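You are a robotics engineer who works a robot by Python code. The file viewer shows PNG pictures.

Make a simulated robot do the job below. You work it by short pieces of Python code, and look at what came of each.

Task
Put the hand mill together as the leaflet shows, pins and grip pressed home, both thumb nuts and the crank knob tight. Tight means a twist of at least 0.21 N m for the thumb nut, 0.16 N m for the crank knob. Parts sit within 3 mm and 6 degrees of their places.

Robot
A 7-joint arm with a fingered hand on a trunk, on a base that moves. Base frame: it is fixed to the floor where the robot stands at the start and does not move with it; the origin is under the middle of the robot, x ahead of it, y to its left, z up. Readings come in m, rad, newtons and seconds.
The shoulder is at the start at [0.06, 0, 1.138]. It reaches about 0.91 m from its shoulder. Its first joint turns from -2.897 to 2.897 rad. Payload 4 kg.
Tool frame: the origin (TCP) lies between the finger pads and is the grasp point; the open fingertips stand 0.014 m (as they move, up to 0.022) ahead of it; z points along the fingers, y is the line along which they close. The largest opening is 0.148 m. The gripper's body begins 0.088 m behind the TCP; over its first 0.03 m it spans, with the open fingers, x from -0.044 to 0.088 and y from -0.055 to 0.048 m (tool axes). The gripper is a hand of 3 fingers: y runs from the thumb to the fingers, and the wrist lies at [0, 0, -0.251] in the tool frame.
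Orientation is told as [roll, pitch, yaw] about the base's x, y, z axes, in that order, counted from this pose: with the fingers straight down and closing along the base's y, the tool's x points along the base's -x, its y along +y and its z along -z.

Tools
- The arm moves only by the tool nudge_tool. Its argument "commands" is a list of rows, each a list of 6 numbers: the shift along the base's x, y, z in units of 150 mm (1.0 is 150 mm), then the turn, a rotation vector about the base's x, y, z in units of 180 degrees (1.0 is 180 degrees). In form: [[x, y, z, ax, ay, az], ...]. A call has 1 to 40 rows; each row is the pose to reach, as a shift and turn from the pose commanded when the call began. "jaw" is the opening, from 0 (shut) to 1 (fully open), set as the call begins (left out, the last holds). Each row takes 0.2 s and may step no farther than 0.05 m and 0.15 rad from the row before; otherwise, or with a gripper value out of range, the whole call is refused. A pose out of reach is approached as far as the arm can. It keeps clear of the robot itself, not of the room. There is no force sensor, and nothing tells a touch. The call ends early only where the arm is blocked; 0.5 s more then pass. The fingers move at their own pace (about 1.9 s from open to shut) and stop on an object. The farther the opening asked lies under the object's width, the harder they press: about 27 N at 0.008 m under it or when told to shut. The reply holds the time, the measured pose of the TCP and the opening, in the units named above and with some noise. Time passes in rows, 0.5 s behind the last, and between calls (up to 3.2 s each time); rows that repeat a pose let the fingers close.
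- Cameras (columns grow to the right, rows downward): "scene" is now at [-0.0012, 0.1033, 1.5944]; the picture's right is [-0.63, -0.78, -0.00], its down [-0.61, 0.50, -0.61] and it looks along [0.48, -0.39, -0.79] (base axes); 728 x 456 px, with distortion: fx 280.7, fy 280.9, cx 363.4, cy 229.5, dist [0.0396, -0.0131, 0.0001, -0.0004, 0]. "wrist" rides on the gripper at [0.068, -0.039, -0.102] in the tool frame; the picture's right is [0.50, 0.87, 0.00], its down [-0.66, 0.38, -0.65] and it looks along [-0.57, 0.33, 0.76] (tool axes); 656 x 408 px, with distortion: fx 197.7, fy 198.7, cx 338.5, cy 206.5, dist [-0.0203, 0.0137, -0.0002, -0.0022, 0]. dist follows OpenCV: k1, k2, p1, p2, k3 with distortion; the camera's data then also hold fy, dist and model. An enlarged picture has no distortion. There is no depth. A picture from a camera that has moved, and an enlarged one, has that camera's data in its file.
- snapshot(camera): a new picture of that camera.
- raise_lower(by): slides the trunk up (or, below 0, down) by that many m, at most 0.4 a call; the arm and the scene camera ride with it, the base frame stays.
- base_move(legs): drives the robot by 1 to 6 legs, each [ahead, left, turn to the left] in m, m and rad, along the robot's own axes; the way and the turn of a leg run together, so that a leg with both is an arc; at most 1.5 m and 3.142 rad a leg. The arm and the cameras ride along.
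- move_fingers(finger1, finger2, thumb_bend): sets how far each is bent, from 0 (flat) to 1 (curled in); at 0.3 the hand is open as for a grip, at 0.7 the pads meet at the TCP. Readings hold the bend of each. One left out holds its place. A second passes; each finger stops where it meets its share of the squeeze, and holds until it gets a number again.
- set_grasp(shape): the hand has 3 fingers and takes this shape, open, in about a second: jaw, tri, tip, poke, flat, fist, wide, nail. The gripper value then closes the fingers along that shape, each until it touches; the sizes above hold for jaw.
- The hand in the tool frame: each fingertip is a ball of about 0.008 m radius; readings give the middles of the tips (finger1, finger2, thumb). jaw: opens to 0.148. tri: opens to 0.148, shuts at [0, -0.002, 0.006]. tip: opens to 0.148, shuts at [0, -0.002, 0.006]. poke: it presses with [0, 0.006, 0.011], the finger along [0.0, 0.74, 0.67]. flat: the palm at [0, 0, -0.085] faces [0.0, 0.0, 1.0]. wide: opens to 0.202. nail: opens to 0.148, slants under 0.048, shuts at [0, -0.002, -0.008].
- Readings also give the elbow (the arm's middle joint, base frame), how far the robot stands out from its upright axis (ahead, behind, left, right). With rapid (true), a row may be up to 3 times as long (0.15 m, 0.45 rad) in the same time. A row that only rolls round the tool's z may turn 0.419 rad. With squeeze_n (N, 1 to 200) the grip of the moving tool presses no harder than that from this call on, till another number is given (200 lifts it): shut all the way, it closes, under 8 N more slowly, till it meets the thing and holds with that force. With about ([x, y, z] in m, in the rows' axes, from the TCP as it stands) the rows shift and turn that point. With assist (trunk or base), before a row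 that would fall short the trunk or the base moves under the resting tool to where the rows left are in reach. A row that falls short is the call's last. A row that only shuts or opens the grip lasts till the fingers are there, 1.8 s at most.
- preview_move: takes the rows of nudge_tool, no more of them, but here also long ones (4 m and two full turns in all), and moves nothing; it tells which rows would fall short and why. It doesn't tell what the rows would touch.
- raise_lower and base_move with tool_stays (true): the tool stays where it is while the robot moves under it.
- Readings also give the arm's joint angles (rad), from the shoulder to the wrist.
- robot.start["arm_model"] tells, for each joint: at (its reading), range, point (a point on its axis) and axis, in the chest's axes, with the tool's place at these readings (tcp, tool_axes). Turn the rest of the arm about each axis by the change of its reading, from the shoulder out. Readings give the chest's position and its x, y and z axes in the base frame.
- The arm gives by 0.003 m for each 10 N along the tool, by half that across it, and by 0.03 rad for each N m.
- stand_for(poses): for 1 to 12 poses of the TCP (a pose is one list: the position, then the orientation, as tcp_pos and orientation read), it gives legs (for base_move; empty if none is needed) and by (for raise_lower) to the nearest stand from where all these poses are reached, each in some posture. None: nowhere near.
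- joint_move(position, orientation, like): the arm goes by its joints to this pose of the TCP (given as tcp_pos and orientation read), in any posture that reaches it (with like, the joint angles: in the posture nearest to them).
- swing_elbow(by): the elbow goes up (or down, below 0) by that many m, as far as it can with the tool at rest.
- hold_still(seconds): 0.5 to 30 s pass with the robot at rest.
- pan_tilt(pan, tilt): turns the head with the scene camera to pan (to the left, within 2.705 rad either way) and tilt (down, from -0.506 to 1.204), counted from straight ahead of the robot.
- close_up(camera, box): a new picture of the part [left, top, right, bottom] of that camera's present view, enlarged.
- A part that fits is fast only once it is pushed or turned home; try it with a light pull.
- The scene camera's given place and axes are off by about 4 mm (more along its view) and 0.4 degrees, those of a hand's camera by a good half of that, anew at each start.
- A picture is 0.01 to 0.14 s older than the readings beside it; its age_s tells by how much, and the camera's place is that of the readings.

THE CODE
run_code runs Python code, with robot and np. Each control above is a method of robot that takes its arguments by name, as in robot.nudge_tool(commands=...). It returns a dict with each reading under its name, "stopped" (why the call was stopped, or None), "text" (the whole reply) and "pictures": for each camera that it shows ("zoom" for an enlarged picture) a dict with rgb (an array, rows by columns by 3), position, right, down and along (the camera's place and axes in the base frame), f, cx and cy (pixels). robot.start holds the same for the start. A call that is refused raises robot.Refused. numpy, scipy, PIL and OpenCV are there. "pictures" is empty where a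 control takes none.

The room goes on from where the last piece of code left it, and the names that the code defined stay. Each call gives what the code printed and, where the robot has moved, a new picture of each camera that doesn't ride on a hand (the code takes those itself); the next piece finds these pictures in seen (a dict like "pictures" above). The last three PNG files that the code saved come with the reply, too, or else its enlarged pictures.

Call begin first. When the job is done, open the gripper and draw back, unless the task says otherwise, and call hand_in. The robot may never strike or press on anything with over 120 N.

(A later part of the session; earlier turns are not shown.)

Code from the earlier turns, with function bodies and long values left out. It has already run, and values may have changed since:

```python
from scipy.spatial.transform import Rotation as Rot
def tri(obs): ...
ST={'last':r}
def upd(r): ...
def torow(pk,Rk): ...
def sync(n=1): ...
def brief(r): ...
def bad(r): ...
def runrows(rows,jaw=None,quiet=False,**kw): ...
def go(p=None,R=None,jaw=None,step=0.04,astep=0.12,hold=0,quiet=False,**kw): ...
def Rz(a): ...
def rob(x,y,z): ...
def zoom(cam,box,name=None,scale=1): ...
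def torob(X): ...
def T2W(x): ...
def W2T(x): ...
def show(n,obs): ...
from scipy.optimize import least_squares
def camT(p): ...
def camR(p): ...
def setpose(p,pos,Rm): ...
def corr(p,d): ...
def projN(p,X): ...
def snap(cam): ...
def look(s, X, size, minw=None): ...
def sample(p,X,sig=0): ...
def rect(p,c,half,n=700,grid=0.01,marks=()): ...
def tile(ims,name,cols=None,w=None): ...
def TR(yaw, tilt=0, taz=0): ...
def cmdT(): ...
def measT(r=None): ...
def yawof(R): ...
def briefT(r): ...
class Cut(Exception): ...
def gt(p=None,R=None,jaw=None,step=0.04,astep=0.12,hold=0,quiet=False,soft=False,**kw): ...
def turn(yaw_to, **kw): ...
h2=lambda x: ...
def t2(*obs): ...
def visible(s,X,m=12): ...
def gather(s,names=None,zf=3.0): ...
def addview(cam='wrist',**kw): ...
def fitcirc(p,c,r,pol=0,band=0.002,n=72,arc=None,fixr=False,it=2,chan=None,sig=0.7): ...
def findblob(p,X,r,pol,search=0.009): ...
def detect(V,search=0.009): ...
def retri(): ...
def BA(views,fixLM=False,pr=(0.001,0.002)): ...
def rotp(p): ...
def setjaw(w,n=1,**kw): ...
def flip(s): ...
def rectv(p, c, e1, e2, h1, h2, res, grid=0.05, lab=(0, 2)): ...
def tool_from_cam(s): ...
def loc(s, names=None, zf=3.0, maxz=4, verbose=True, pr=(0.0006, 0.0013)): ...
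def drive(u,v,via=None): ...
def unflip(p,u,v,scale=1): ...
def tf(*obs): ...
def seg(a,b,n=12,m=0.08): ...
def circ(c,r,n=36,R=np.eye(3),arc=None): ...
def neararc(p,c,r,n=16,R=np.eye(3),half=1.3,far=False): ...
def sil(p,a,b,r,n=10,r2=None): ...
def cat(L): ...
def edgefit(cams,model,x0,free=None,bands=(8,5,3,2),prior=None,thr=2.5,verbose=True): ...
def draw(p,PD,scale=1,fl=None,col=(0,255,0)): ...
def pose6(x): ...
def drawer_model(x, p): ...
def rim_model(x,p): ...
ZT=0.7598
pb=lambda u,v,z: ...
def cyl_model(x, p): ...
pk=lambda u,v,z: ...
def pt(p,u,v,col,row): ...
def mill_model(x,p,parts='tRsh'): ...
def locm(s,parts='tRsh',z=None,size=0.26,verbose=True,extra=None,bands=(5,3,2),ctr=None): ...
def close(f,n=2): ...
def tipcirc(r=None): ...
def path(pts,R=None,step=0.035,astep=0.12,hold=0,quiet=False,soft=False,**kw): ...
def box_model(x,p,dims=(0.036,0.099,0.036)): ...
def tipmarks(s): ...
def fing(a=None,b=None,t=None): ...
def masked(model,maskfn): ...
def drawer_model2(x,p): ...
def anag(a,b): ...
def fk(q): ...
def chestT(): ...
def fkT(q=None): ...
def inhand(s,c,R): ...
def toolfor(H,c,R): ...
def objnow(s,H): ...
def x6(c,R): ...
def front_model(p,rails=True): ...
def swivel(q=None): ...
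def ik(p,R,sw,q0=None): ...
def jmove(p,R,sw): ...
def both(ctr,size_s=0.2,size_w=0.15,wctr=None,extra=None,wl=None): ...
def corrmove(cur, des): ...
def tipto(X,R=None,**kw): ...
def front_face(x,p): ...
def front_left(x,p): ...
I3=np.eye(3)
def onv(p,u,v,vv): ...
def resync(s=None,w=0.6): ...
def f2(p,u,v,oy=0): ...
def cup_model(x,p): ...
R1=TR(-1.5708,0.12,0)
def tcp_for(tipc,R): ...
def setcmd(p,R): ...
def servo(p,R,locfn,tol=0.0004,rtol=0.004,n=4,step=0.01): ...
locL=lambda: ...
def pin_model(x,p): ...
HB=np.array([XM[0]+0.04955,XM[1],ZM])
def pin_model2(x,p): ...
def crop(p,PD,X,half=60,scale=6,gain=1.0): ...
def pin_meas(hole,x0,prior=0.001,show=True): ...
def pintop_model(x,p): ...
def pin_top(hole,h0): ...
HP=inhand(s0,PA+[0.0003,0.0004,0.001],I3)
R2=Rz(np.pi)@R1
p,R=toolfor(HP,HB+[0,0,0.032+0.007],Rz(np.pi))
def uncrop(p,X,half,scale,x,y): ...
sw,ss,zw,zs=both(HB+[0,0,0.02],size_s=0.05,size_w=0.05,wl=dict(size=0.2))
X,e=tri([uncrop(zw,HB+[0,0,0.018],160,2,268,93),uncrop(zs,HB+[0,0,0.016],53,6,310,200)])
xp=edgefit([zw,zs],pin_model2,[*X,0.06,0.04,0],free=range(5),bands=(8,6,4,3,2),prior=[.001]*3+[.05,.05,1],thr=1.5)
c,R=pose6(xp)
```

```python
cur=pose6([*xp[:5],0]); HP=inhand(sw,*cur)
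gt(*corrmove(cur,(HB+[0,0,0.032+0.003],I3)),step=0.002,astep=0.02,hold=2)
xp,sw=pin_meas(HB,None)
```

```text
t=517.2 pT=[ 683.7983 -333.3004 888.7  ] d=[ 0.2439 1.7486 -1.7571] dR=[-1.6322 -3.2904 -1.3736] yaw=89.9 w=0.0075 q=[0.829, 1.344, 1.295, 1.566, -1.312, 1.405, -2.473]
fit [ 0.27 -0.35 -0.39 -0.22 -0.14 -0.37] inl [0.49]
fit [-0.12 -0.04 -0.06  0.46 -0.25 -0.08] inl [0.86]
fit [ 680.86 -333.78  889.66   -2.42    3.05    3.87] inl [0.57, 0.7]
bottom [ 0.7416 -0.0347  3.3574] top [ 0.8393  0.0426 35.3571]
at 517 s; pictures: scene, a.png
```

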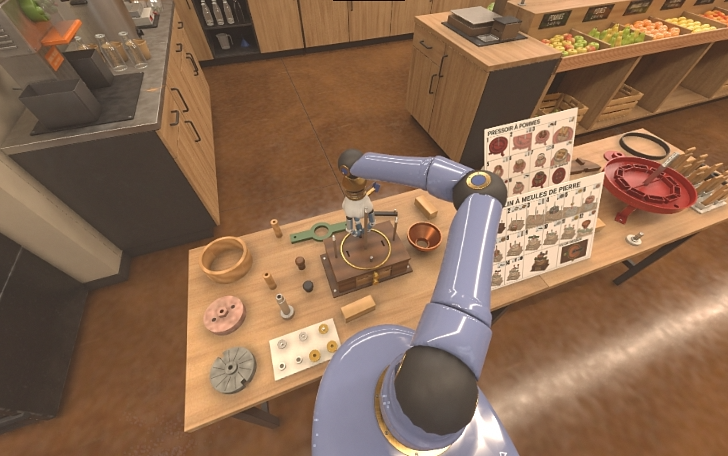

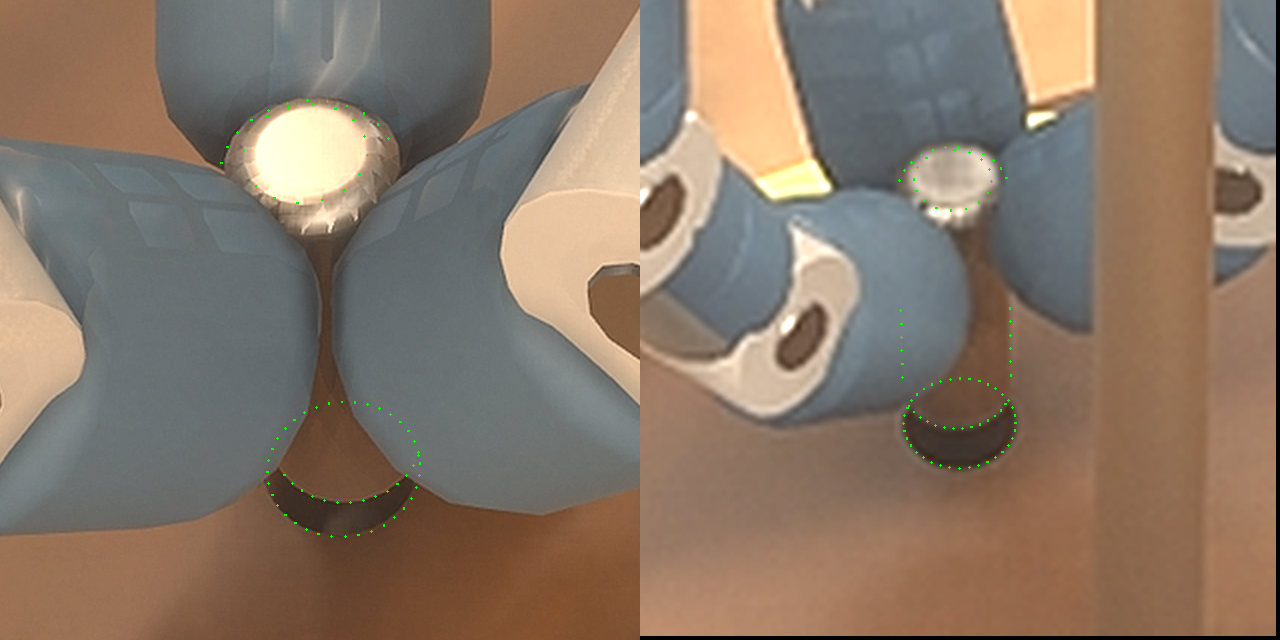

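```python
pc,Rc=cmdT(); gt(pc+[-0.0006,0,-0.001],hold=1,quiet=True); gt(pc+[-0.0006,0,-0.008],step=0.0015,hold=1)
setcmd_=tool_from_cam
x=pin_top(HB,0.0275)
```

```text
t=519.4 pT=[ 683.3087 -335.211  883.5  ] d=[ 0.3544 -0.162  1.0429] dR=[-1.6322 -3.2904 -1.3736] yaw=89.9 w=0.0071 q=[0.829, 1.351, 1.285, 1.567, -1.319, 1.393, -2.473]
fit [ 1.36 -1.14 -0.07 -0.85  0.18 -0.36] inl [0.48]
fit [-0.04 -0.01 -0.1   0.46 -0.28 -0.09] inl [0.87]
fit [ 679.97 -334.12  883.26] inl [0.56, 0.61]
top [-0.05   -0.2921 28.9612] tool-cmd [-0.5122  0.0496 -0.1909]
at 519 s; pictures: scene, a.png
```

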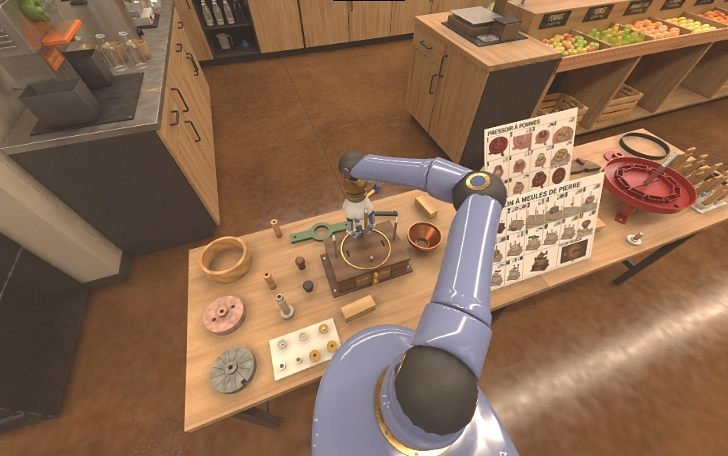

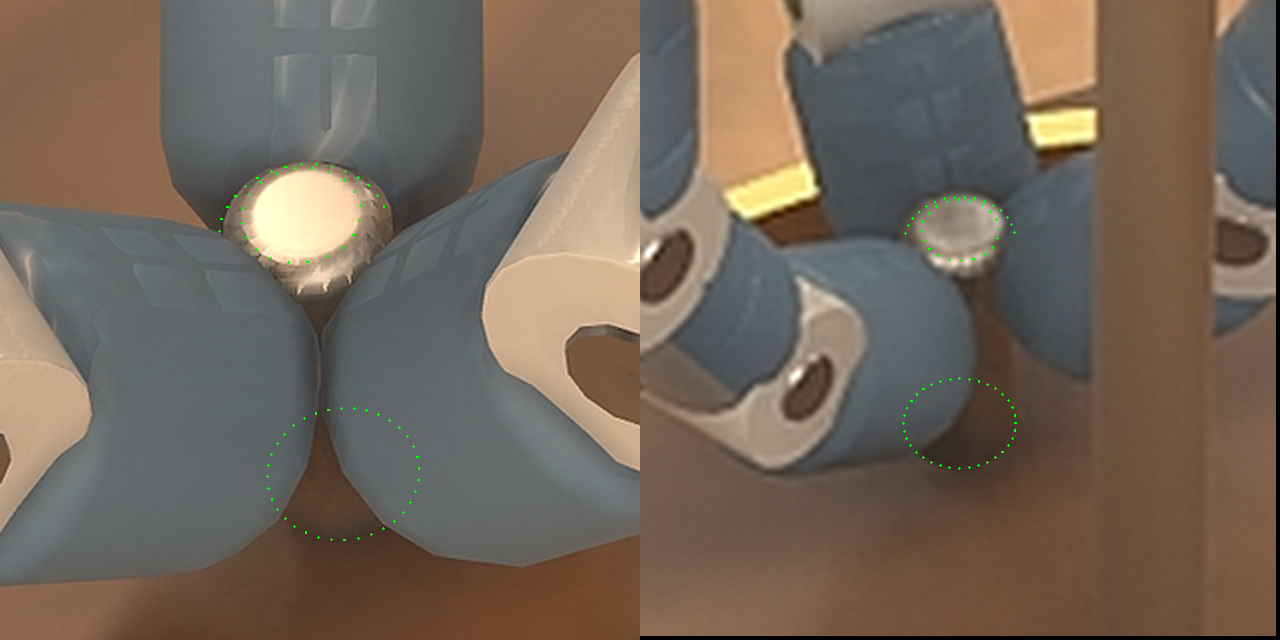

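```python
pc,Rc=cmdT(); gt(pc+[0,0,-0.004],step=0.0015,hold=1)
r=close(200)
gt(pc+[0,0,-0.013],step=0.0015,hold=2); x=pin_top(HB,0.023)
gt(pc+[0,0,-0.0175],step=0.0015,hold=2); x=pin_top(HB,0.022); print(np.array(ST['last']['fingertips'])*1000)
```

```text
t=520.5 pT=[ 683.1037 -335.5824 880.5  ] d=[ 0.1493 -0.5334 2.0429] dR=[-1.6322 -3.2904 -1.3736] yaw=89.9 w=0.0079 q=[0.829, 1.354, 1.279, 1.566, -1.321, 1.388, -2.473]
closed w 0.0081 [[ 7.2  3.5  4.7]
 [-9.6  6.5  3.7]
 [-0.5 -7.2  4.2]]
t=523.5 pT=[ 682.76  -335.4734 874.2  ] d=[-0.1944 -0.4244 4.7429] dR=[ 0.3718 -4.2856 -0.3318] yaw=90.0 w=0.0081 q=[0.826, 1.36, 1.269, 1.567, -1.328, 1.374, -2.47]
fit [ 0.19 -0.75 -0.5  -1.15 -0.16 -0.43] inl [0.5]
fit [-0.07  0.   -0.09  0.44 -0.22 -0.07] inl [0.82]
fit [ 679.52 -333.44  875.73] inl [0.36, 0.58]
top [-0.5062  0.3824 21.4265] tool-cmd [-0.4656  0.263   3.7744]
t=524.6 pT=[ 683.3494 -334.9911 873.2  ] d=[0.395 0.0579 8.2429] dR=[ 0.3765 -6.2836 -0.2414] yaw=90.0 w=0.009 q=[0.824, 1.361, 1.265, 1.567, -1.33, 1.37, -2.468]
fit [ 0.86 -1.   -1.4  -0.46 -0.31 -0.06] inl [0.47]
fit [-0.1   0.02 -0.08  0.46 -0.22 -0.09] inl [0.85]
fit [ 679.26 -333.27  875.72] inl [0.42, 0.61]
top [-0.7626  0.5491 21.4228] tool-cmd [-0.5893  0.4911  7.5714]
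[[ 7.6  4.3  3.4]
 [-9.6  6.5  3.7]
 [-0.5 -7.2  4.2]]
at 525 s; pictures: scene, a.png
```

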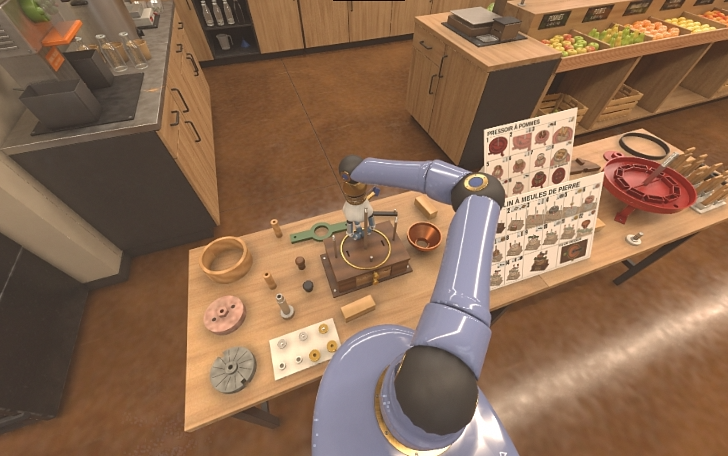

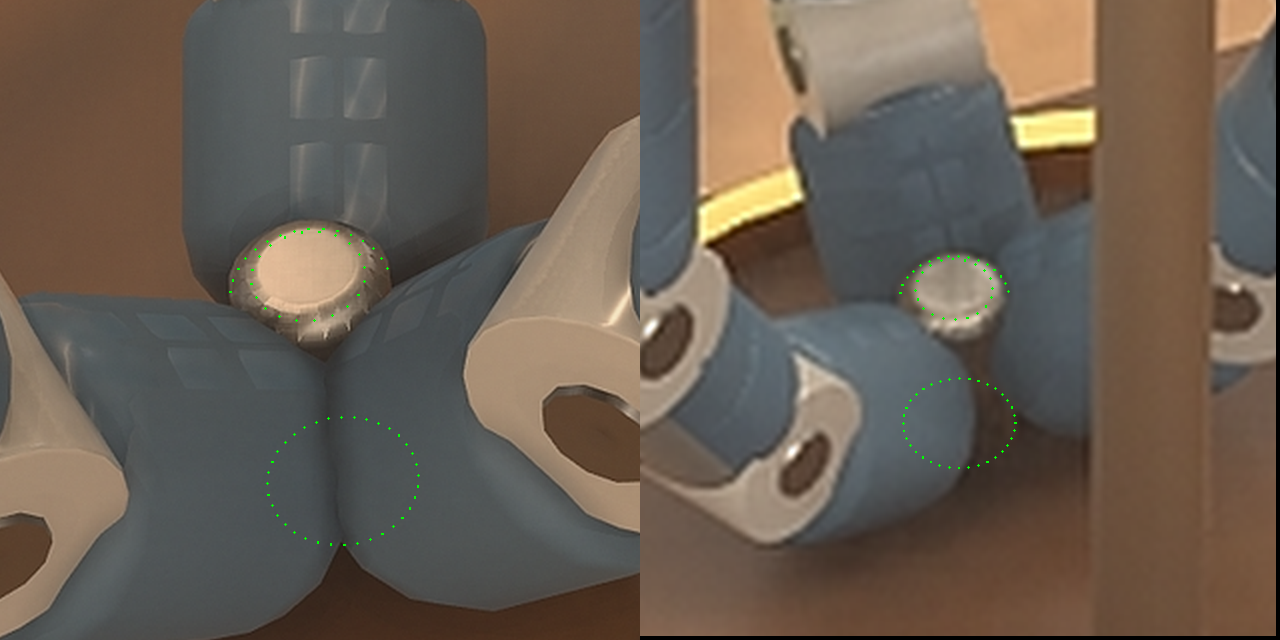

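```python
gt(pc+[0,0,-0.008],step=0.002,hold=1)
r=setjaw(0.024,2,squeeze_n=12)
pc,Rc=cmdT(); gt(pc+[0.003,0,0.03],step=0.008,hold=1)
x=pin_top(HB,0.022)
path([[0.705,-0.334,0.96],[0.71,-0.334,1.10],[0.66,-0.25,1.14]],step=0.03)
gt([0.56,-0.20,1.14],TR(1.5708),jaw=1.0); turn(0); turn(-1.5708)
drive(0.04,-0.05,via=[(0.04,-0.27)])
gt([0.47,0.10,1.0],TR(-0.52)); gt([0.43,0.11,0.91],hold=2); print(swivel())
b1=loc(snap('wrist')); bz1=look(b1,[0.44,0.112,0.78],0.135); rz1=look(b1,[0.60,0.124,0.785],0.10)
gt([0.46,0.11,0.97]); gt([0.50,0.12,0.97],TR(-2.09)); gt([0.52,0.13,0.93],hold=2)
b2=loc(snap('wrist')); bz2=look(b2,[0.44,0.112,0.78],0.135); rz2=look(b2,[0.60,0.124,0.785],0.135)
tile([flip(x) for x in(bz1,bz2,rz1,rz2)],'b.png',cols=2)
```

```text
t=526.1 pT=[ 682.5253 -335.0207 874.  ] d=[-0.429  0.0283 -0.4571] dR=[ 0.3659 -2.2879 -1.4221] yaw=89.9 w=0.0085 q=[0.827, 1.37, 1.278, 1.567, -1.339, 1.384, -2.466]
t=528.6 pT=[ 684.9975 -334.9319 902.6  ] d=[-0.9568 0.1171 -1.8571] dR=[ 0.3682 -2.2875 0.5779] yaw=90.1 w=0.0248 q=[0.831, 1.321, 1.307, 1.56, -1.292, 1.417, -2.482]
fit [ 0.76 -1.15 -1.11 -0.52 -1.34 -0.12] inl [0.52]
fit [-0.08  0.07 -0.09  0.4  -0.15  0.03] inl [0.88]
fit [ 679.42 -333.29  875.49] inl [0.39, 0.53]
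top [-0.6013  0.5355 21.1884] tool-cmd [-1.4192  0.1144 -2.0776]
t=531.3 pT=[ 657.9894 -249.2613 1138.5  ] d=[-2.0106 0.7387 -1.5  ] dR=[-2.6306 -3.2935 -0.372 ] yaw=90.0 w=0.0248 q=[0.724, 0.979, 1.581, 1.428, -0.96, 1.758, -2.405]
t=532.4 pT=[ 557.9237 -197.1595 1136.6  ] d=[-2.0763 2.8405 -3.4  ] dR=[-4.9979 -2.0053 2.105 ] yaw=90.1 w=0.1077 q=[0.949, 0.904, 1.826, 1.902, -0.867, 1.559, -2.105]
robot [ 0.0405 -0.0516  1.1517] head 0.0025179245447517484 None t=539.0 pT=[ 469.4183  20.8495 1139.3  ] d=[0. 0. 0.] dR=[0. 0. 0.] yaw=-89.7 w=0.1471 q=[0.878, 0.211, 1.204, 1.885, -0.213, 1.192, 0.398]
t=541.2 pT=[ 469.7349  99.833 1000.9  ] d=[-0.2651 -0.167  0.9  ] dR=[-1.1044 4.0964 -4.0955] yaw=-30.0 w=0.1471 q=[0.501, 0.621, 1.131, 2.021, -0.7, 0.96, -0.047]
t=542.5 pT=[428.1287 110.2054 909.3  ] d=[-1.8713 0.2054 -0.7  ] dR=[-3.0981 0.6338 -7.1015] yaw=-30.2 w=0.1471 q=[0.312, 0.707, 0.923, 2.192, -0.925, 0.707, 0.223]
-31.19786511794022
loc ['runc', 'run1', 'run2', 'nut1', 'nut2', 'bedhole', 'w1'] dx [ 0.11 -0.74 -0.45  0.18  0.16 -1.16] maxres 0.7
t=543.3 pT=[458.3079 109.8581 971.  ] d=[-1.6921 -0.1419 1.  ] dR=[-0.3675 1.3656 -5.0995] yaw=-30.1 w=0.1471 q=[0.428, 0.661, 1.068, 2.066, -0.77, 0.883, 0.045]
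t=546.4 pT=[501.2783 118.9257 969.9  ] d=[ 1.2783 -1.0743 -0.1  ] dR=[-2.2324 0.1276 -3.099 ] yaw=-119.9 w=0.1471 q=[0.126, 0.579, 0.668, 1.906, -0.483, 0.824, 1.326]
t=547.6 pT=[523.1733 129.6144 929.2  ] d=[ 3.1733 -0.3856 -0.8  ] dR=[-3.2243 -1.6137 0.903 ] yaw=-119.7 w=0.1471 q=[0.068, 0.714, 0.625, 1.824, -0.572, 0.791, 1.377]
loc ['sleeve', 'w1', 'nut1', 'runc', 'run1', 'run2', 'bedhole', 'sp2'] dx [ 0.88 -0.79 -1.38  1.23  0.92  0.28] maxres 1.5
at 548 s; pictures: scene, a.png, b.png
```

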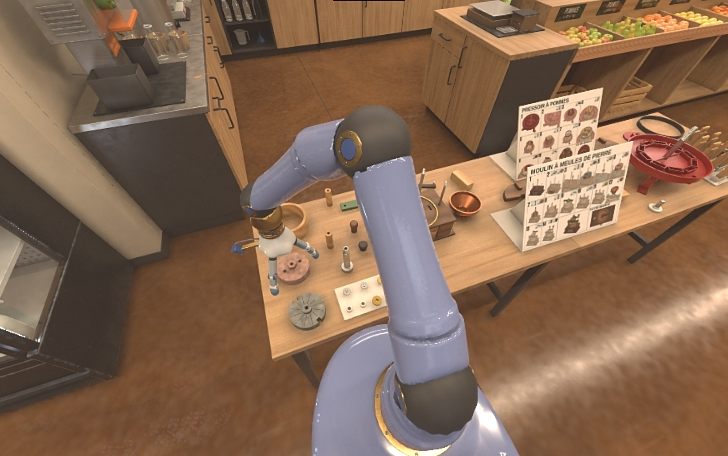

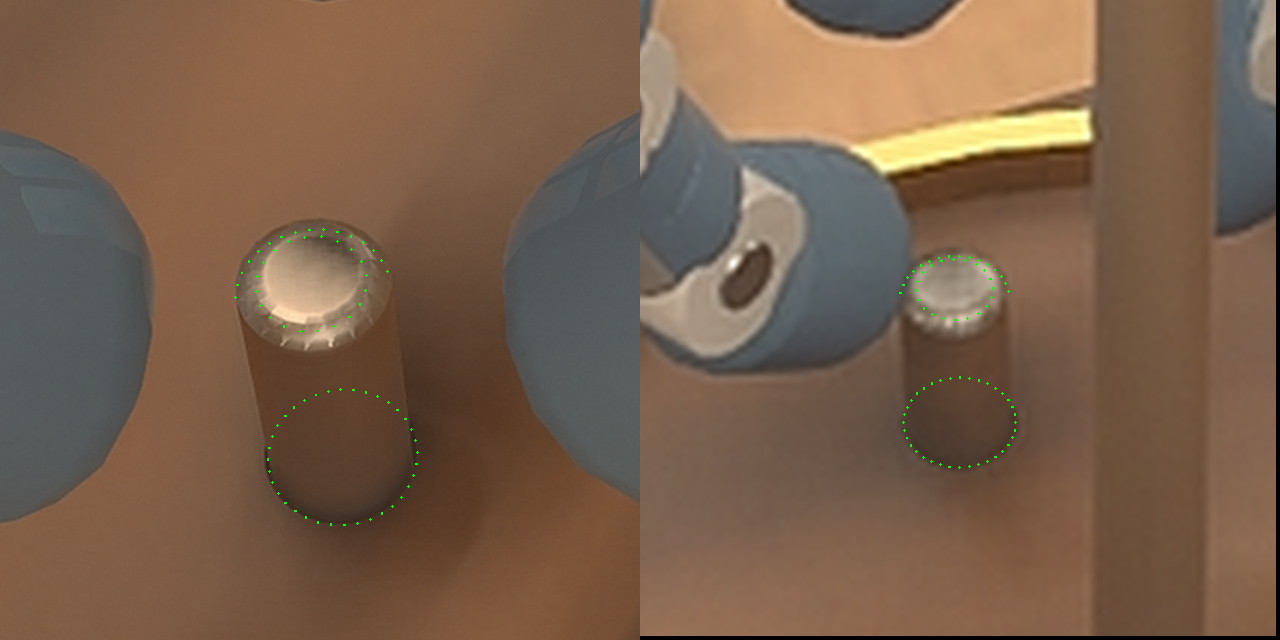

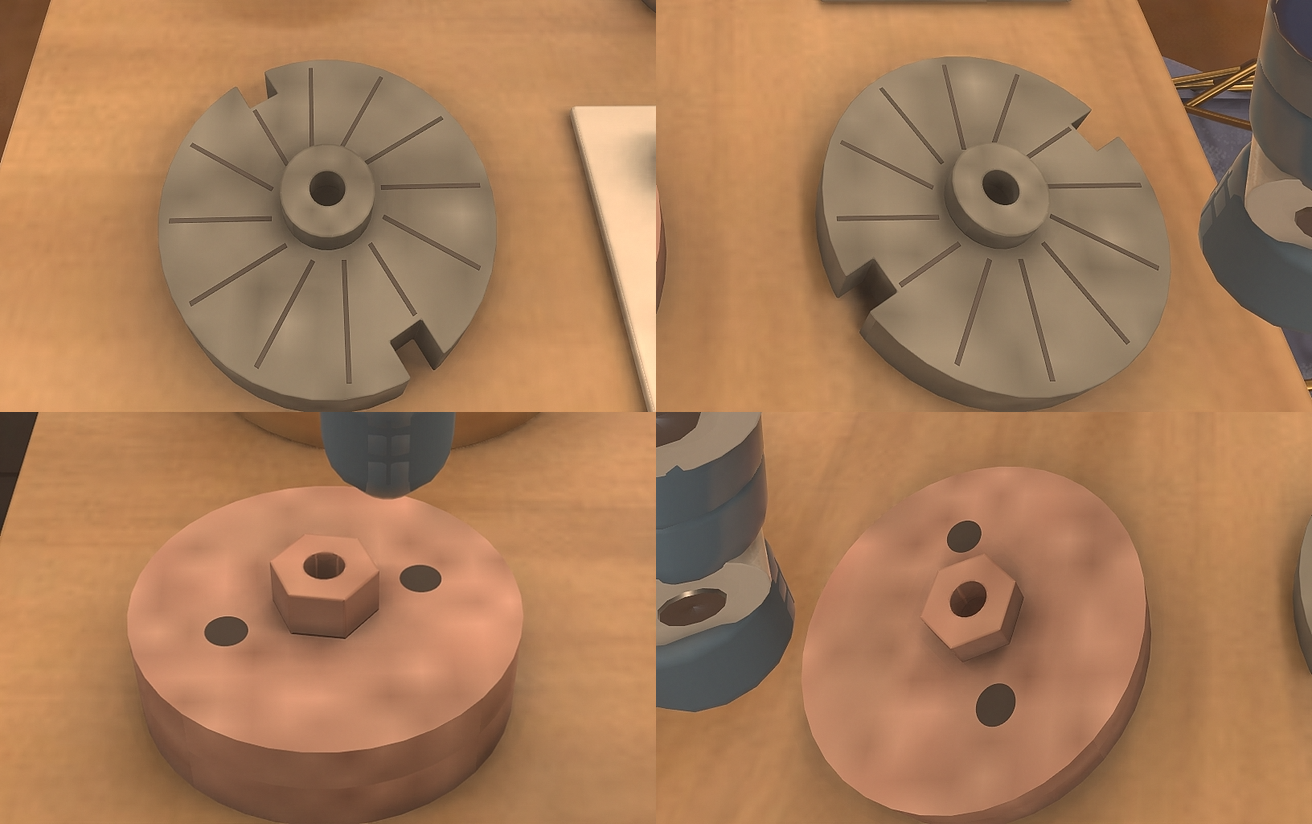

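```python
def bed_model(x,p,parts='rbhHn'):
    # x: centre of hub top (3), tilt(2), notch azimuth, R, thickness, hub r, hub h, notch w, notch inner r
    c,R=pose6(x);Rr,th,rh,hh,nw,ni=x[6:12];a=R[:,2];t=c-a*hh;L=[]
    if 'r' in parts: L+=[circ(t,Rr,24,R,(0.16,np.pi-0.16)),circ(t,Rr,24,R,(np.pi+0.16,2*np.pi-0.16))]
    if 'b' in parts: L.append(neararc(p,t-a*th,Rr,16,R,0.8))
    if 'h' in parts: L.append(circ(c,0.0057,20,R))
    if 'H' in parts: L+=[circ(c,rh,24,R),neararc(p,t,rh,10,R,0.9)]
    if 'n' in parts:
        for sg in(1,-1):
            q=[t+R@np.array([sg*r_,w_,0]) for r_,w_ in((Rr-0.0005,nw/2),(ni,nw/2),(ni,-nw/2),(Rr-0.0005,-nw/2))]
            L+=[seg(q[i],q[i+1],5,0.15) for i in range(3)]
    return cat(L)
xb=edgefit([bz1,bz2],bed_model,[0.4388,0.1125,0.7962,0,0,0.53,0.055,0.026,0.015,0.010,0.013,0.043],free=[0,1,2,5,6,7,8,9,10,11],bands=(8,6,4,3,2),prior=[.002]*3+[.1]*3+[.003]*6)
def hexp(c,R,af,n=6):
    q=[c+R@np.array([np.cos(k*np.pi/3),np.sin(k*np.pi/3),0])*af/np.sqrt(3) for k in range(6)]
    return [seg(q[k],q[(k+1)%6],n,0.15) for k in range(6)]
def run_model(x,p,parts='rbhHf'):
    # x: centre of hex top, tilt, azimuth of a corner, R, thickness, AF, boss h, feed r
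    c,R=pose6(x);Rr,th,af,hh,rf=x[6:11];a=R[:,2];t=c-a*hh;L=[]
    if 'r' in parts: L.append(circ(t,Rr,56,R))
    if 'b' in parts: L.append(neararc(p,t-a*th,Rr,16,R,0.8))
    if 'h' in parts: L.append(circ(c,0.0057,20,R))
    if 'H' in parts: L+=hexp(c,R,af)
    if 'f' in parts: L+=[circ(t+R@np.array([sg*rf,0,0]),0.006,14,R) for sg in(1,-1)]
    return cat(L)
xr=edgefit([rz1,rz2],run_model,[0.6011,0.1245,0.8032,0,0,np.arctan2(-53.8,21.7),0.055,0.030,0.026,0.014,0.029],free=[0,1,2,5,6,7,8,9,10],bands=(8,6,4,3,2),prior=[.002]*3+[.1]*3+[.003]*5)
tile([draw(bz1,bed_model(xb,bz1)),draw(bz2,bed_model(xb,bz2)),draw(rz1,run_model(xr,rz1)),draw(rz2,run_model(xr,rz2))],'a.png',cols=2)
```

```text
fit [438.86 112.53 795.92   0.     0.   540.31  54.88  24.67  14.9   12.11  11.64  43.73] inl [0.91, 0.9]
fit [  600.95   124.65   803.32     0.       0.   -1188.18    54.9     30.24    26.29    13.88    29.03] inl [0.74, 0.78]
at 548 s; pictures: a.png
```

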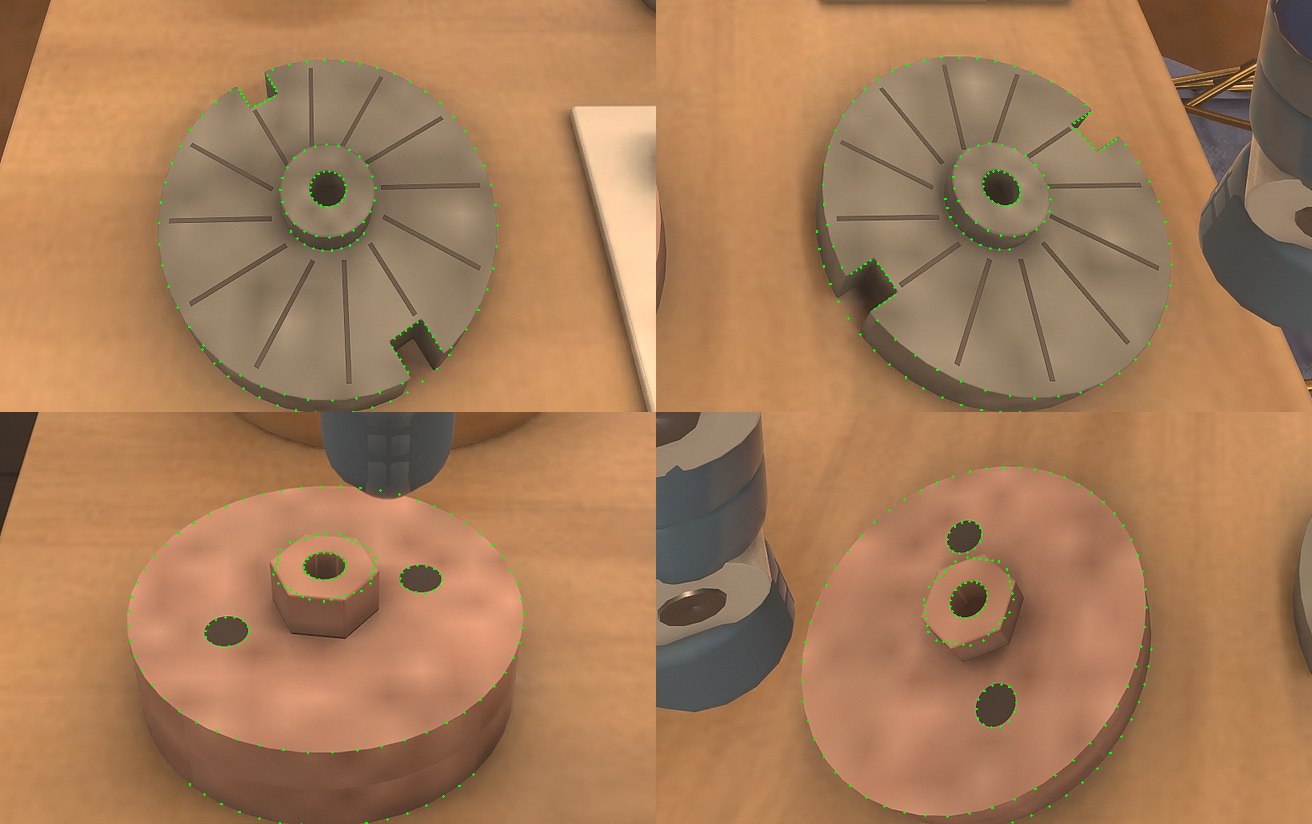

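```python
def run_model(x,p,parts='rbhHf'):
    c,R=pose6(x);Rr,th,af,hh,rf=x[6:11];a=R[:,2];t=c-a*hh;L=[]
    if 'r' in parts: L.append(circ(t,Rr,56,R))
    if 'b' in parts: L.append(neararc(p,t-a*th,Rr,16,R,0.8))
    if 'h' in parts: L.append(circ(c,0.0057,20,R))
    if 'H' in parts: L+=hexp(c,R@Rz(np.pi/6),af)
    if 'f' in parts: L+=[circ(t+R@np.array([sg*rf,0,0]),0.006,14,R) for sg in(1,-1)]
    return cat(L)
xr=edgefit([rz1,rz2],run_model,xr,free=[0,1,2,5,6,7,8,9,10],bands=(6,4,3,2),prior=[.002]*3+[.1]*3+[.003]*5)
xb[7]=0.024
gt([0.50,0.12,1.0],TR(-1.5708))
drive(-0.03,-0.05)
aB=np.radians(15); RB=TR(aB-np.pi/2,0.28,aB); SB=np.array([xb[0],xb[1],ZT+0.016]); PIN=np.array([0,0.0364,0.0065])
fing(0.29,0.29,0.0); r=upd(robot.hold_still(seconds=1.5)); print(r['fingertips'])
gt(SB-RB@PIN+[0,0,0.10],RB); gt(SB-RB@PIN+[0,0,0.04],RB,step=0.015,hold=2)
s=locL(); pt_,Rt_=tool_from_cam(s); print((pt_-cmdT()[0])*1000,Rot.from_matrix(Rt_@RB.T).as_rotvec()*1000,[(pt_+Rt_@np.array(t)).round(4) for t in ST['last']['fingertips']])
r=upd(robot.pan_tilt(pan=0.0,tilt=1.05)); ss=snap('scene')
tile([flip(s),look(ss,[0.40,0.11,0.82],0.25)],'a.png')
```

```text
fit [  600.94   124.65   803.17     0.       0.   -1188.13    54.9     30.24    25.77    13.72    29.03] inl [0.87, 0.95]
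t=549.2 pT=[ 500.8328 121.191 1000.  ] d=[0.8328 1.191 0.  ] dR=[ 1.9892 -5.0043 -4.305 ] yaw=-90.2 w=0.1471 q=[0.25, 0.571, 0.84, 1.888, -0.534, 0.915, 0.855]
robot [-0.0295 -0.0501  1.1517] head 0.0010619018025748717 None t=550.4 pT=[ 430.9698 121.6412 1000.1  ] d=[0. 0. 0.] dR=[0. 0. 0.] yaw=-90.0 w=0.1471 q=[0.25, 0.574, 0.841, 1.885, -0.532, 0.92, 0.846]
bend [0.28, 0.28, 0.01] [[72.8, 42.1, 4.5], [-72.7, 42.3, 4.9], [0.0, -111.8, -13.6]]
[[0.0728, 0.0421, 0.0045], [-0.0727, 0.0423, 0.0049], [0.0, -0.1118, -0.0136]]
t=555.2 pT=[402.2572 102.1163 872.5  ] d=[-1.0728 -0.8944 0.5125] dR=[ 1.4168 2.448 -2.1011] yaw=-75.1 w=0.157 q=[-0.258, 0.572, 0.171, 2.302, -1.606, 0.127, 1.719]
t=556.6 pT=[403.2199 101.6655 811.9  ] d=[-0.1101 -1.3452 -0.0875] dR=[ 0.   -0.   -3.1031] yaw=-75.2 w=0.157 q=[-0.068, 0.813, 0.38, 2.255, -2.119, 0.335, 2.143]
[-0.3449  0.8789 -1.57  ] [-1.6067  0.0908 -4.7933] [array([0.4248, 0.1849, 0.8176]), array([0.4621, 0.0443, 0.8175]), array([0.2954, 0.0756, 0.7926])]
at 558 s; pictures: scene, a.png
```

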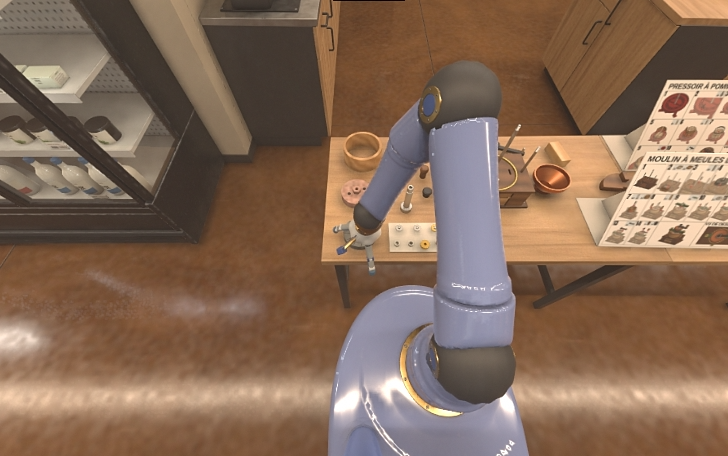

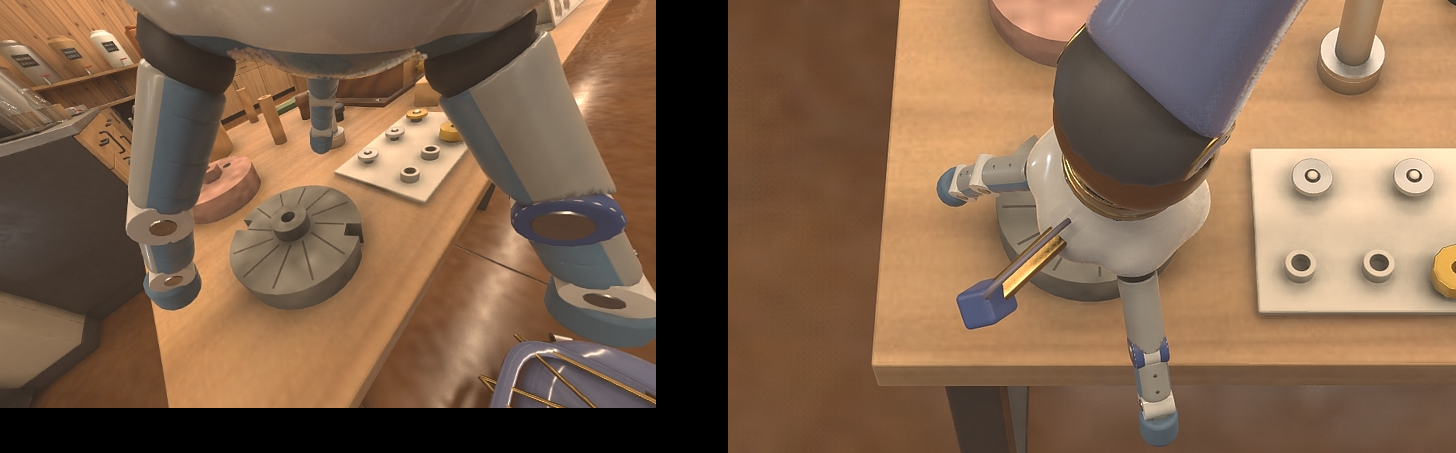

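```python
def servo(p,R,locfn,tol=0.0006,rtol=0.012,n=3,step=0.01):
    p=np.array(p,float)
    for k in range(n):
        s=locfn(); pt,Rt=tool_from_cam(s); e=pt-p; er=Rot.from_matrix(Rt@R.T).as_rotvec()
        print(' servo err',(e*1000).round(2),(er*1000).round(1))
        okr=np.linalg.norm(er)<rtol
        if (np.linalg.norm(e)<tol and okr) or k==n-1: setcmd(pt,R if okr else Rt); return s
        setcmd(pt,R if okr else Rt); gt(pt-0.85*e,R,step=step,hold=1,quiet=True)
setcmd(pt_,RB)
gt(SB-RB@PIN,RB,step=0.008,hold=2,squeeze_n=200)
s=servo(SB-RB@PIN,RB,locL)
pt_,Rt_=tool_from_cam(s); print('stone in tool',Rt_.T@(SB-pt_)*1000)
fing(0.50,0.50); r=upd(robot.hold_still(seconds=0.5)); print(r['fingertips'])
s0=locL(); z0=look(s0,xb[:3]-[0,0,0.01],0.12)
x=edgefit([z0],bed_model,xb,free=[0,1,5],bands=(8,6,4,3,2),prior=[.003]*3+[.1]*3+[.003]*6)
p0_,R0_=tool_from_cam(s0); print('stone in tool',R0_.T@(np.array([x[0],x[1],SB[2]])-p0_)*1000)
tile([flip(s0),draw(z0,bed_model(x,z0))],'a.png')
```

```text
t=559.2 pT=[404.0531 103.4671 772.6  ] d=[0.7232 0.4564 0.6125] dR=[ 0.   -0.   -3.1031] yaw=-75.2 w=0.157 q=[-0.023, 0.953, 0.417, 2.211, -2.244, 0.424, 2.21]
 servo err [ 0.17  0.35 -0.52] [-1.1  0.1 -4.9]
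 servo err [ 0.01  0.37 -0.51] [-1.1  0.3 -4.5]
 servo err [-0.42 -0.57  0.43] [-1.1  0.8 -2.2]
stone in tool [ 0.5209 36.8191  7.0263]
bend [0.36, 0.37, 0.01] [[62.5, 34.1, 7.8], [-60.5, 32.7, 9.0], [0.0, -111.8, -13.6]]
[[0.0625, 0.0341, 0.0078], [-0.0605, 0.0327, 0.009], [0.0, -0.1118, -0.0136]]
fit [438.88 112.45 795.92   0.     0.   536.06  54.88  24.    14.9   12.11  11.64  43.73] inl [0.49]
stone in tool [ 0.1314 36.0594  7.4476]
at 562 s; pictures: scene, a.png
```

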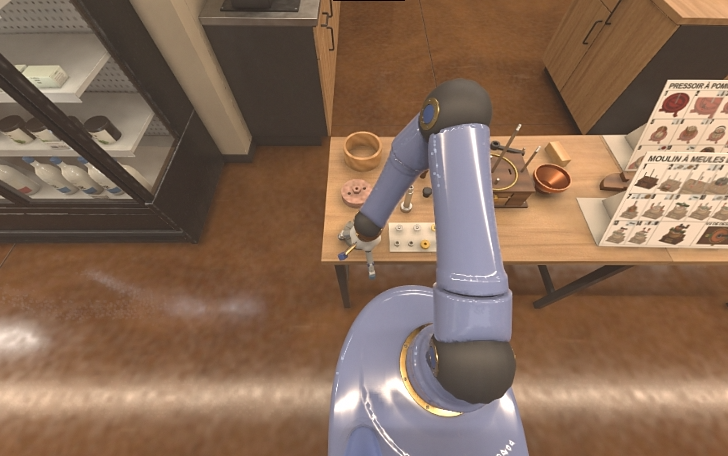

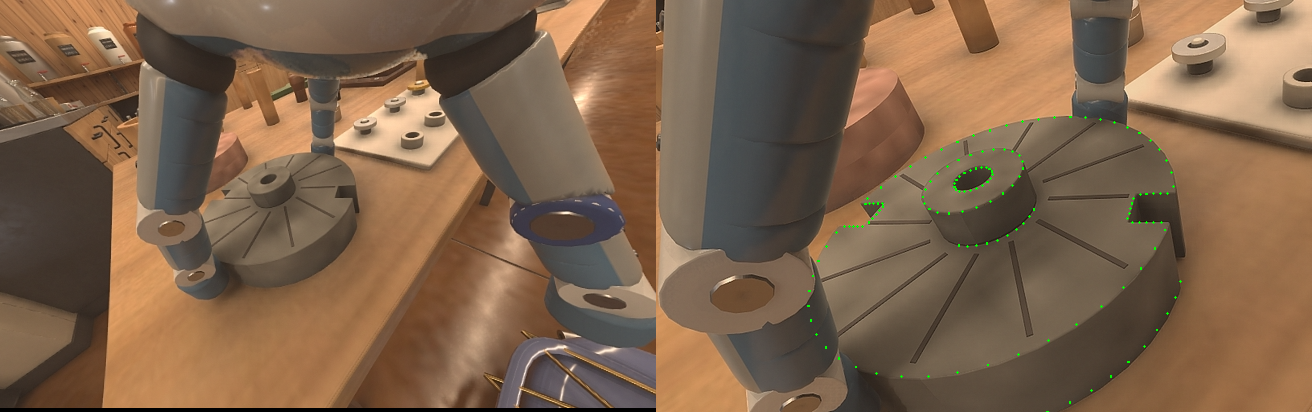

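```python
fing(0.29,0.29)
dB=np.array([np.cos(aB),np.sin(aB),0]); pc,Rc=cmdT(); gt(pc+dB*0.0025+[0,0,0.0005],hold=2)
fing(0.50,0.50); r=upd(robot.hold_still(seconds=0.5))
s0=locL(); z0=look(s0,xb[:3]-[0,0,0.01],0.12)
x=edgefit([z0],bed_model,xb,free=[0,1,5],bands=(8,6,4,3,2),prior=[.003]*3+[.1]*3+[.003]*6); xb0=x.copy()
p0_,R0_=tool_from_cam(s0); T_=np.array(r['fingertips']); print('pinch mid - centre',(p0_+R0_@T_[:2].mean(0)-[x[0],x[1],ZT])*1000)
HBS=inhand(s0,*pose6(x))
def fit_held(model,H,dims,size=0.12,s=None,off=(0,0,-0.01),prior=(.002,.06),bands=(8,6,4,3,2),cams=()):
    s=s or snap('wrist'); c,R=objnow(s,H); z=look(s,c+np.array(off),size)
    x=edgefit([z,*cams],model,np.r_[x6(c,R),dims],free=range(6),bands=bands,prior=[prior[0]]*3+[prior[1]]*3+[1]*len(dims))
    return x,s,z,inhand(s,*pose6(x))
pc,Rc=cmdT(); gt(pc+[0,0,0.014],step=0.003,hold=1); print(np.array(ST['last']['fingertips'])*1000)
x,s,z,HBS=fit_held(bed_model,HBS,xb[6:])
r=upd(robot.hold_still(seconds=5))
x,s,z,HBS=fit_held(bed_model,HBS,xb[6:])
tile([draw(z,bed_model(x,z),1.5)],'a.png')
```

```text
bend [0.28, 0.29, 0.01] [[72.5, 41.0, 5.5], [-71.8, 41.1, 6.0], [0.0, -111.8, -13.6]]
t=563.9 pT=[406.0025 103.9254 773.8  ] d=[0.677 0.8389 0.8824] dR=[-1.4801 1.6761 -4.1041] yaw=-75.2 w=0.157 q=[-0.024, 0.948, 0.412, 2.206, -2.234, 0.414, 2.199]
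bend [0.36, 0.37, 0.01] [[62.1, 34.5, 8.9], [-58.7, 33.2, 9.1], [0.0, -111.8, -13.6]]
fit [438.84 112.6  795.92   0.     0.   538.97  54.88  24.    14.9   12.11  11.64  43.73] inl [0.39]
pinch mid - centre [ 0.6626  1.4356 15.0038]
t=567.1 pT=[405.415 102.7151 788.9  ] d=[ 0.0895 -0.3714 1.9824] dR=[-2.2484 4.5766 -5.1055] yaw=-75.3 w=0.1432 q=[-0.042, 0.89, 0.398, 2.224, -2.173, 0.375, 2.162]
[[  63.3   31.1    8.4]
 [ -57.2   29.7   10.1]
 [   0.  -111.8  -13.6]]
fit [439.41 111.93 809.13  32.38  32.04 541.54  54.88  24.    14.9   12.11  11.64  43.73] inl [0.23]
fit [438.76 109.91 809.13  75.34  17.07 611.07  54.88  24.    14.9   12.11  11.64  43.73] inl [0.16]
at 572 s; pictures: scene, a.png
```

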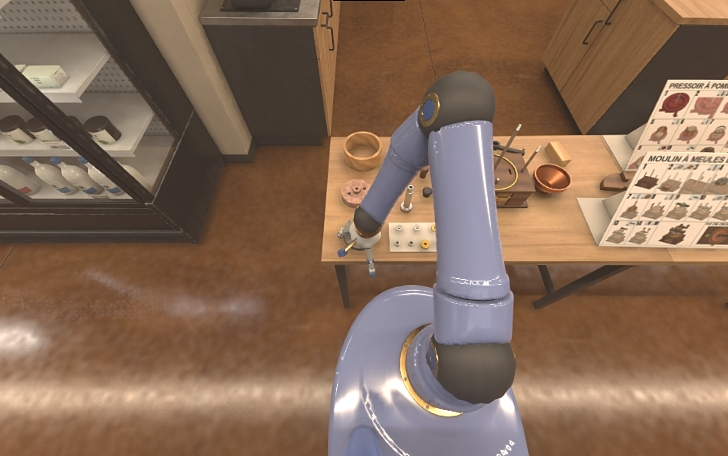

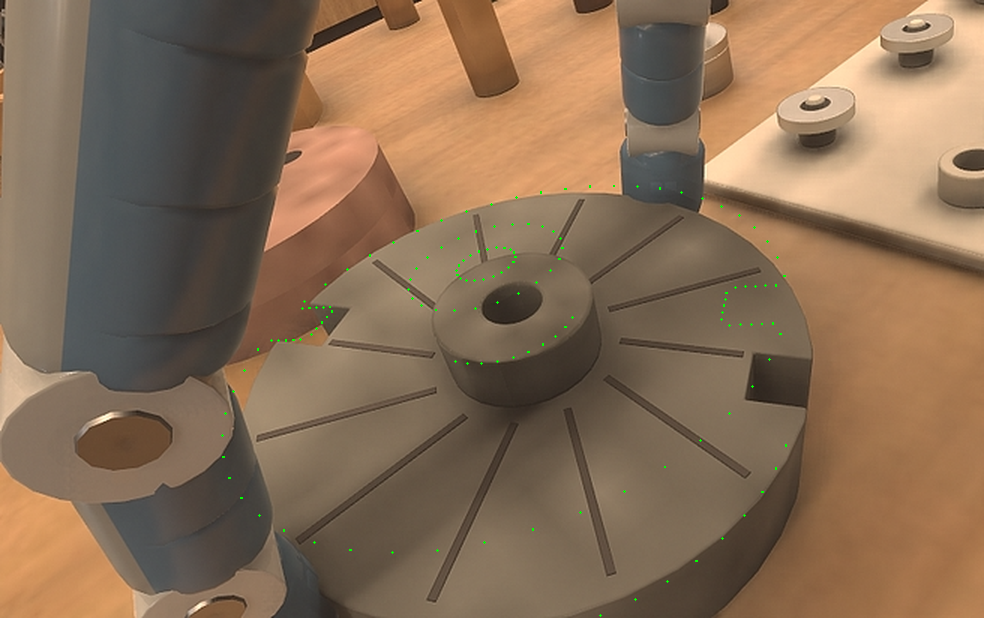

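```python
def pnp(p,pts,uvs,x0,scale=1.5,pr=0.02):
    uv=np.array([unflip(p,u,v,scale) if p['cam']=='wrist' else ((u+.5)/scale-.5,(v+.5)/scale-.5) for u,v in uvs]); pts=np.array(pts,float)
    def f(x):
        c,R=pose6(x); return np.r_[(projN(p,c+pts@R.T)-uv).ravel(),(x-x0)/np.array([pr]*3+[pr*15]*3)]
    sol=least_squares(f,x0,x_scale=1e-3); print('pnp',sol.x*1000,abs(sol.fun[:-6]).max()); return sol.x
hh,nw,ni,Rr=0.0121,0.0058,0.0437,0.0546
x6_=pnp(z,[[0,0,0],[-ni,-nw,-hh],[-ni,nw,-hh],[-Rr,-nw,-hh],[-Rr,nw,-hh],[ni,-nw,-hh],[ni,nw,-hh]],[(512,303),(753,353),(745,400),(811,357),(806,407),(350,307),(327,345)],x[:6])
x=edgefit([z],bed_model,np.r_[x6_,xb[6:]],free=range(6),bands=(5,3,2),prior=[.003]*3+[.1]*3+[1]*6)
HBS=inhand(s,*pose6(x)); T_=np.array(ST['last']['fingertips']); print(T_*1000)
c,R=pose6(x); p0_,R0_=tool_from_cam(s); print('tips in stone frame',[(R.T@(p0_+R0_@t-c)*1000).round(1) for t in T_[:2]])
tile([draw(z,bed_model(x,z),1.5)],'a.png')
```

```text
pnp [ 430.9125  111.3971  803.1967   26.7041 -157.0705  533.8219] 1.931410958550373
fit [ 430.37  111.8   804.08   53.54 -135.29  534.53   54.88   24.     14.9    12.11   11.64   43.73] inl [0.8]
[[  63.3   31.1    8.4]
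 [ -57.2   29.7   10.1]
 [   0.  -111.8  -13.6]]
tips in stone frame [array([ 19.9,  56.7, -17.9]), array([-14. , -58.9, -17.3])]
at 572 s; pictures: a.png
```

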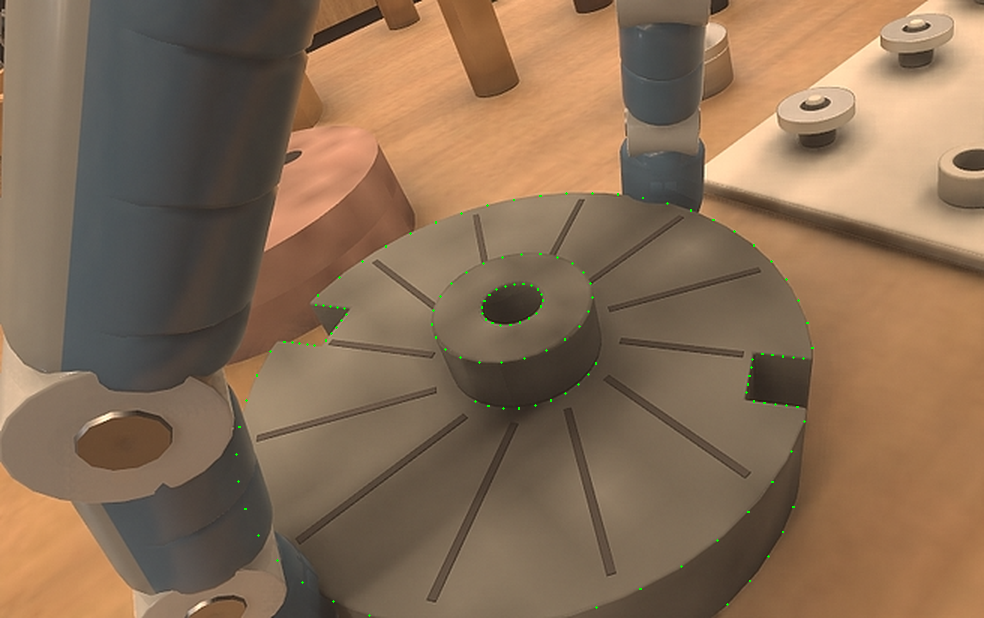

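```python
pc,Rc=cmdT(); gt(pc+[0,0,-0.013],step=0.002,hold=1)
fing(0.29,0.29)
pc,Rc=cmdT(); gt(pc+[0,0,0.06],step=0.012)
fing(0.29,0.29,0.52)
aB=np.radians(53); RB=TR(aB-np.pi/2,0.10,aB)
gt(SB-RB@PIN+[0,0,0.06],RB,hold=2)
s=loc(snap('wrist'),names=['w1','w2','w3','nut1','nut2','runc','run1','run2','sleeve','sp2']); z=look(s,xb[:3]-[0,0,0.01],0.13)
xb1=edgefit([z],bed_model,xb+np.r_[-0.003,0,0,np.zeros(9)],free=[0,1,5],bands=(16,12,8,6,4,3,2),prior=[.005]*3+[.1]*3+[.003]*6)
tile([draw(z,bed_model(xb1,z),1.5)],'a.png'); print(np.array(ST['last']['fingertips'])*1000)
```

```text
t=573.8 pT=[403.9848 103.3433 777.9  ] d=[-1.3407 0.2568 3.9824] dR=[ 1.8533 -10.8888 -5.0975] yaw=-75.3 w=0.1441 q=[-0.007, 0.942, 0.433, 2.222, -2.243, 0.438, 2.206]
bend [0.26, 0.28, 0.0] [[76.1, 42.4, 5.8], [-73.5, 41.0, 5.7], [0.0, -111.8, -13.6]]
t=576.6 pT=[406.0488 101.9613 835.4  ] d=[ 0.7233 -1.1252 1.4824] dR=[ 3.2171 -4.3186 -4.1081] yaw=-75.3 w=0.1569 q=[-0.106, 0.724, 0.332, 2.276, -2.044, 0.264, 2.094]
bend [0.28, 0.28, 0.3] [[73.2, 42.1, 5.0], [-72.6, 42.4, 5.7], [-0.6, -70.9, 9.9]]
t=579.9 pT=[417.3804 81.0844 839.  ] d=[ 0.7121 -2.0019 0.3664] dR=[1.0058 2.9981 0.6733] yaw=-37.0 w=0.0936 q=[-0.578, 0.745, -0.339, 2.093, -2.265, -0.375, 1.724]
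loc ['runc', 'run1', 'run2', 'nut1', 'nut2', 'w1', 'sp2'] dx [-0.09  0.16 -0.08  0.77  1.18  0.01] maxres 1.2
fit [432.11 113.06 795.92   0.     0.   543.98  54.88  24.    14.9   12.11  11.64  43.73] inl [0.78]
[[ 73.2  42.1   5. ]
 [-72.6  42.4   5.7]
 [ -0.3 -38.    5.2]]
at 580 s; pictures: scene, a.png
```

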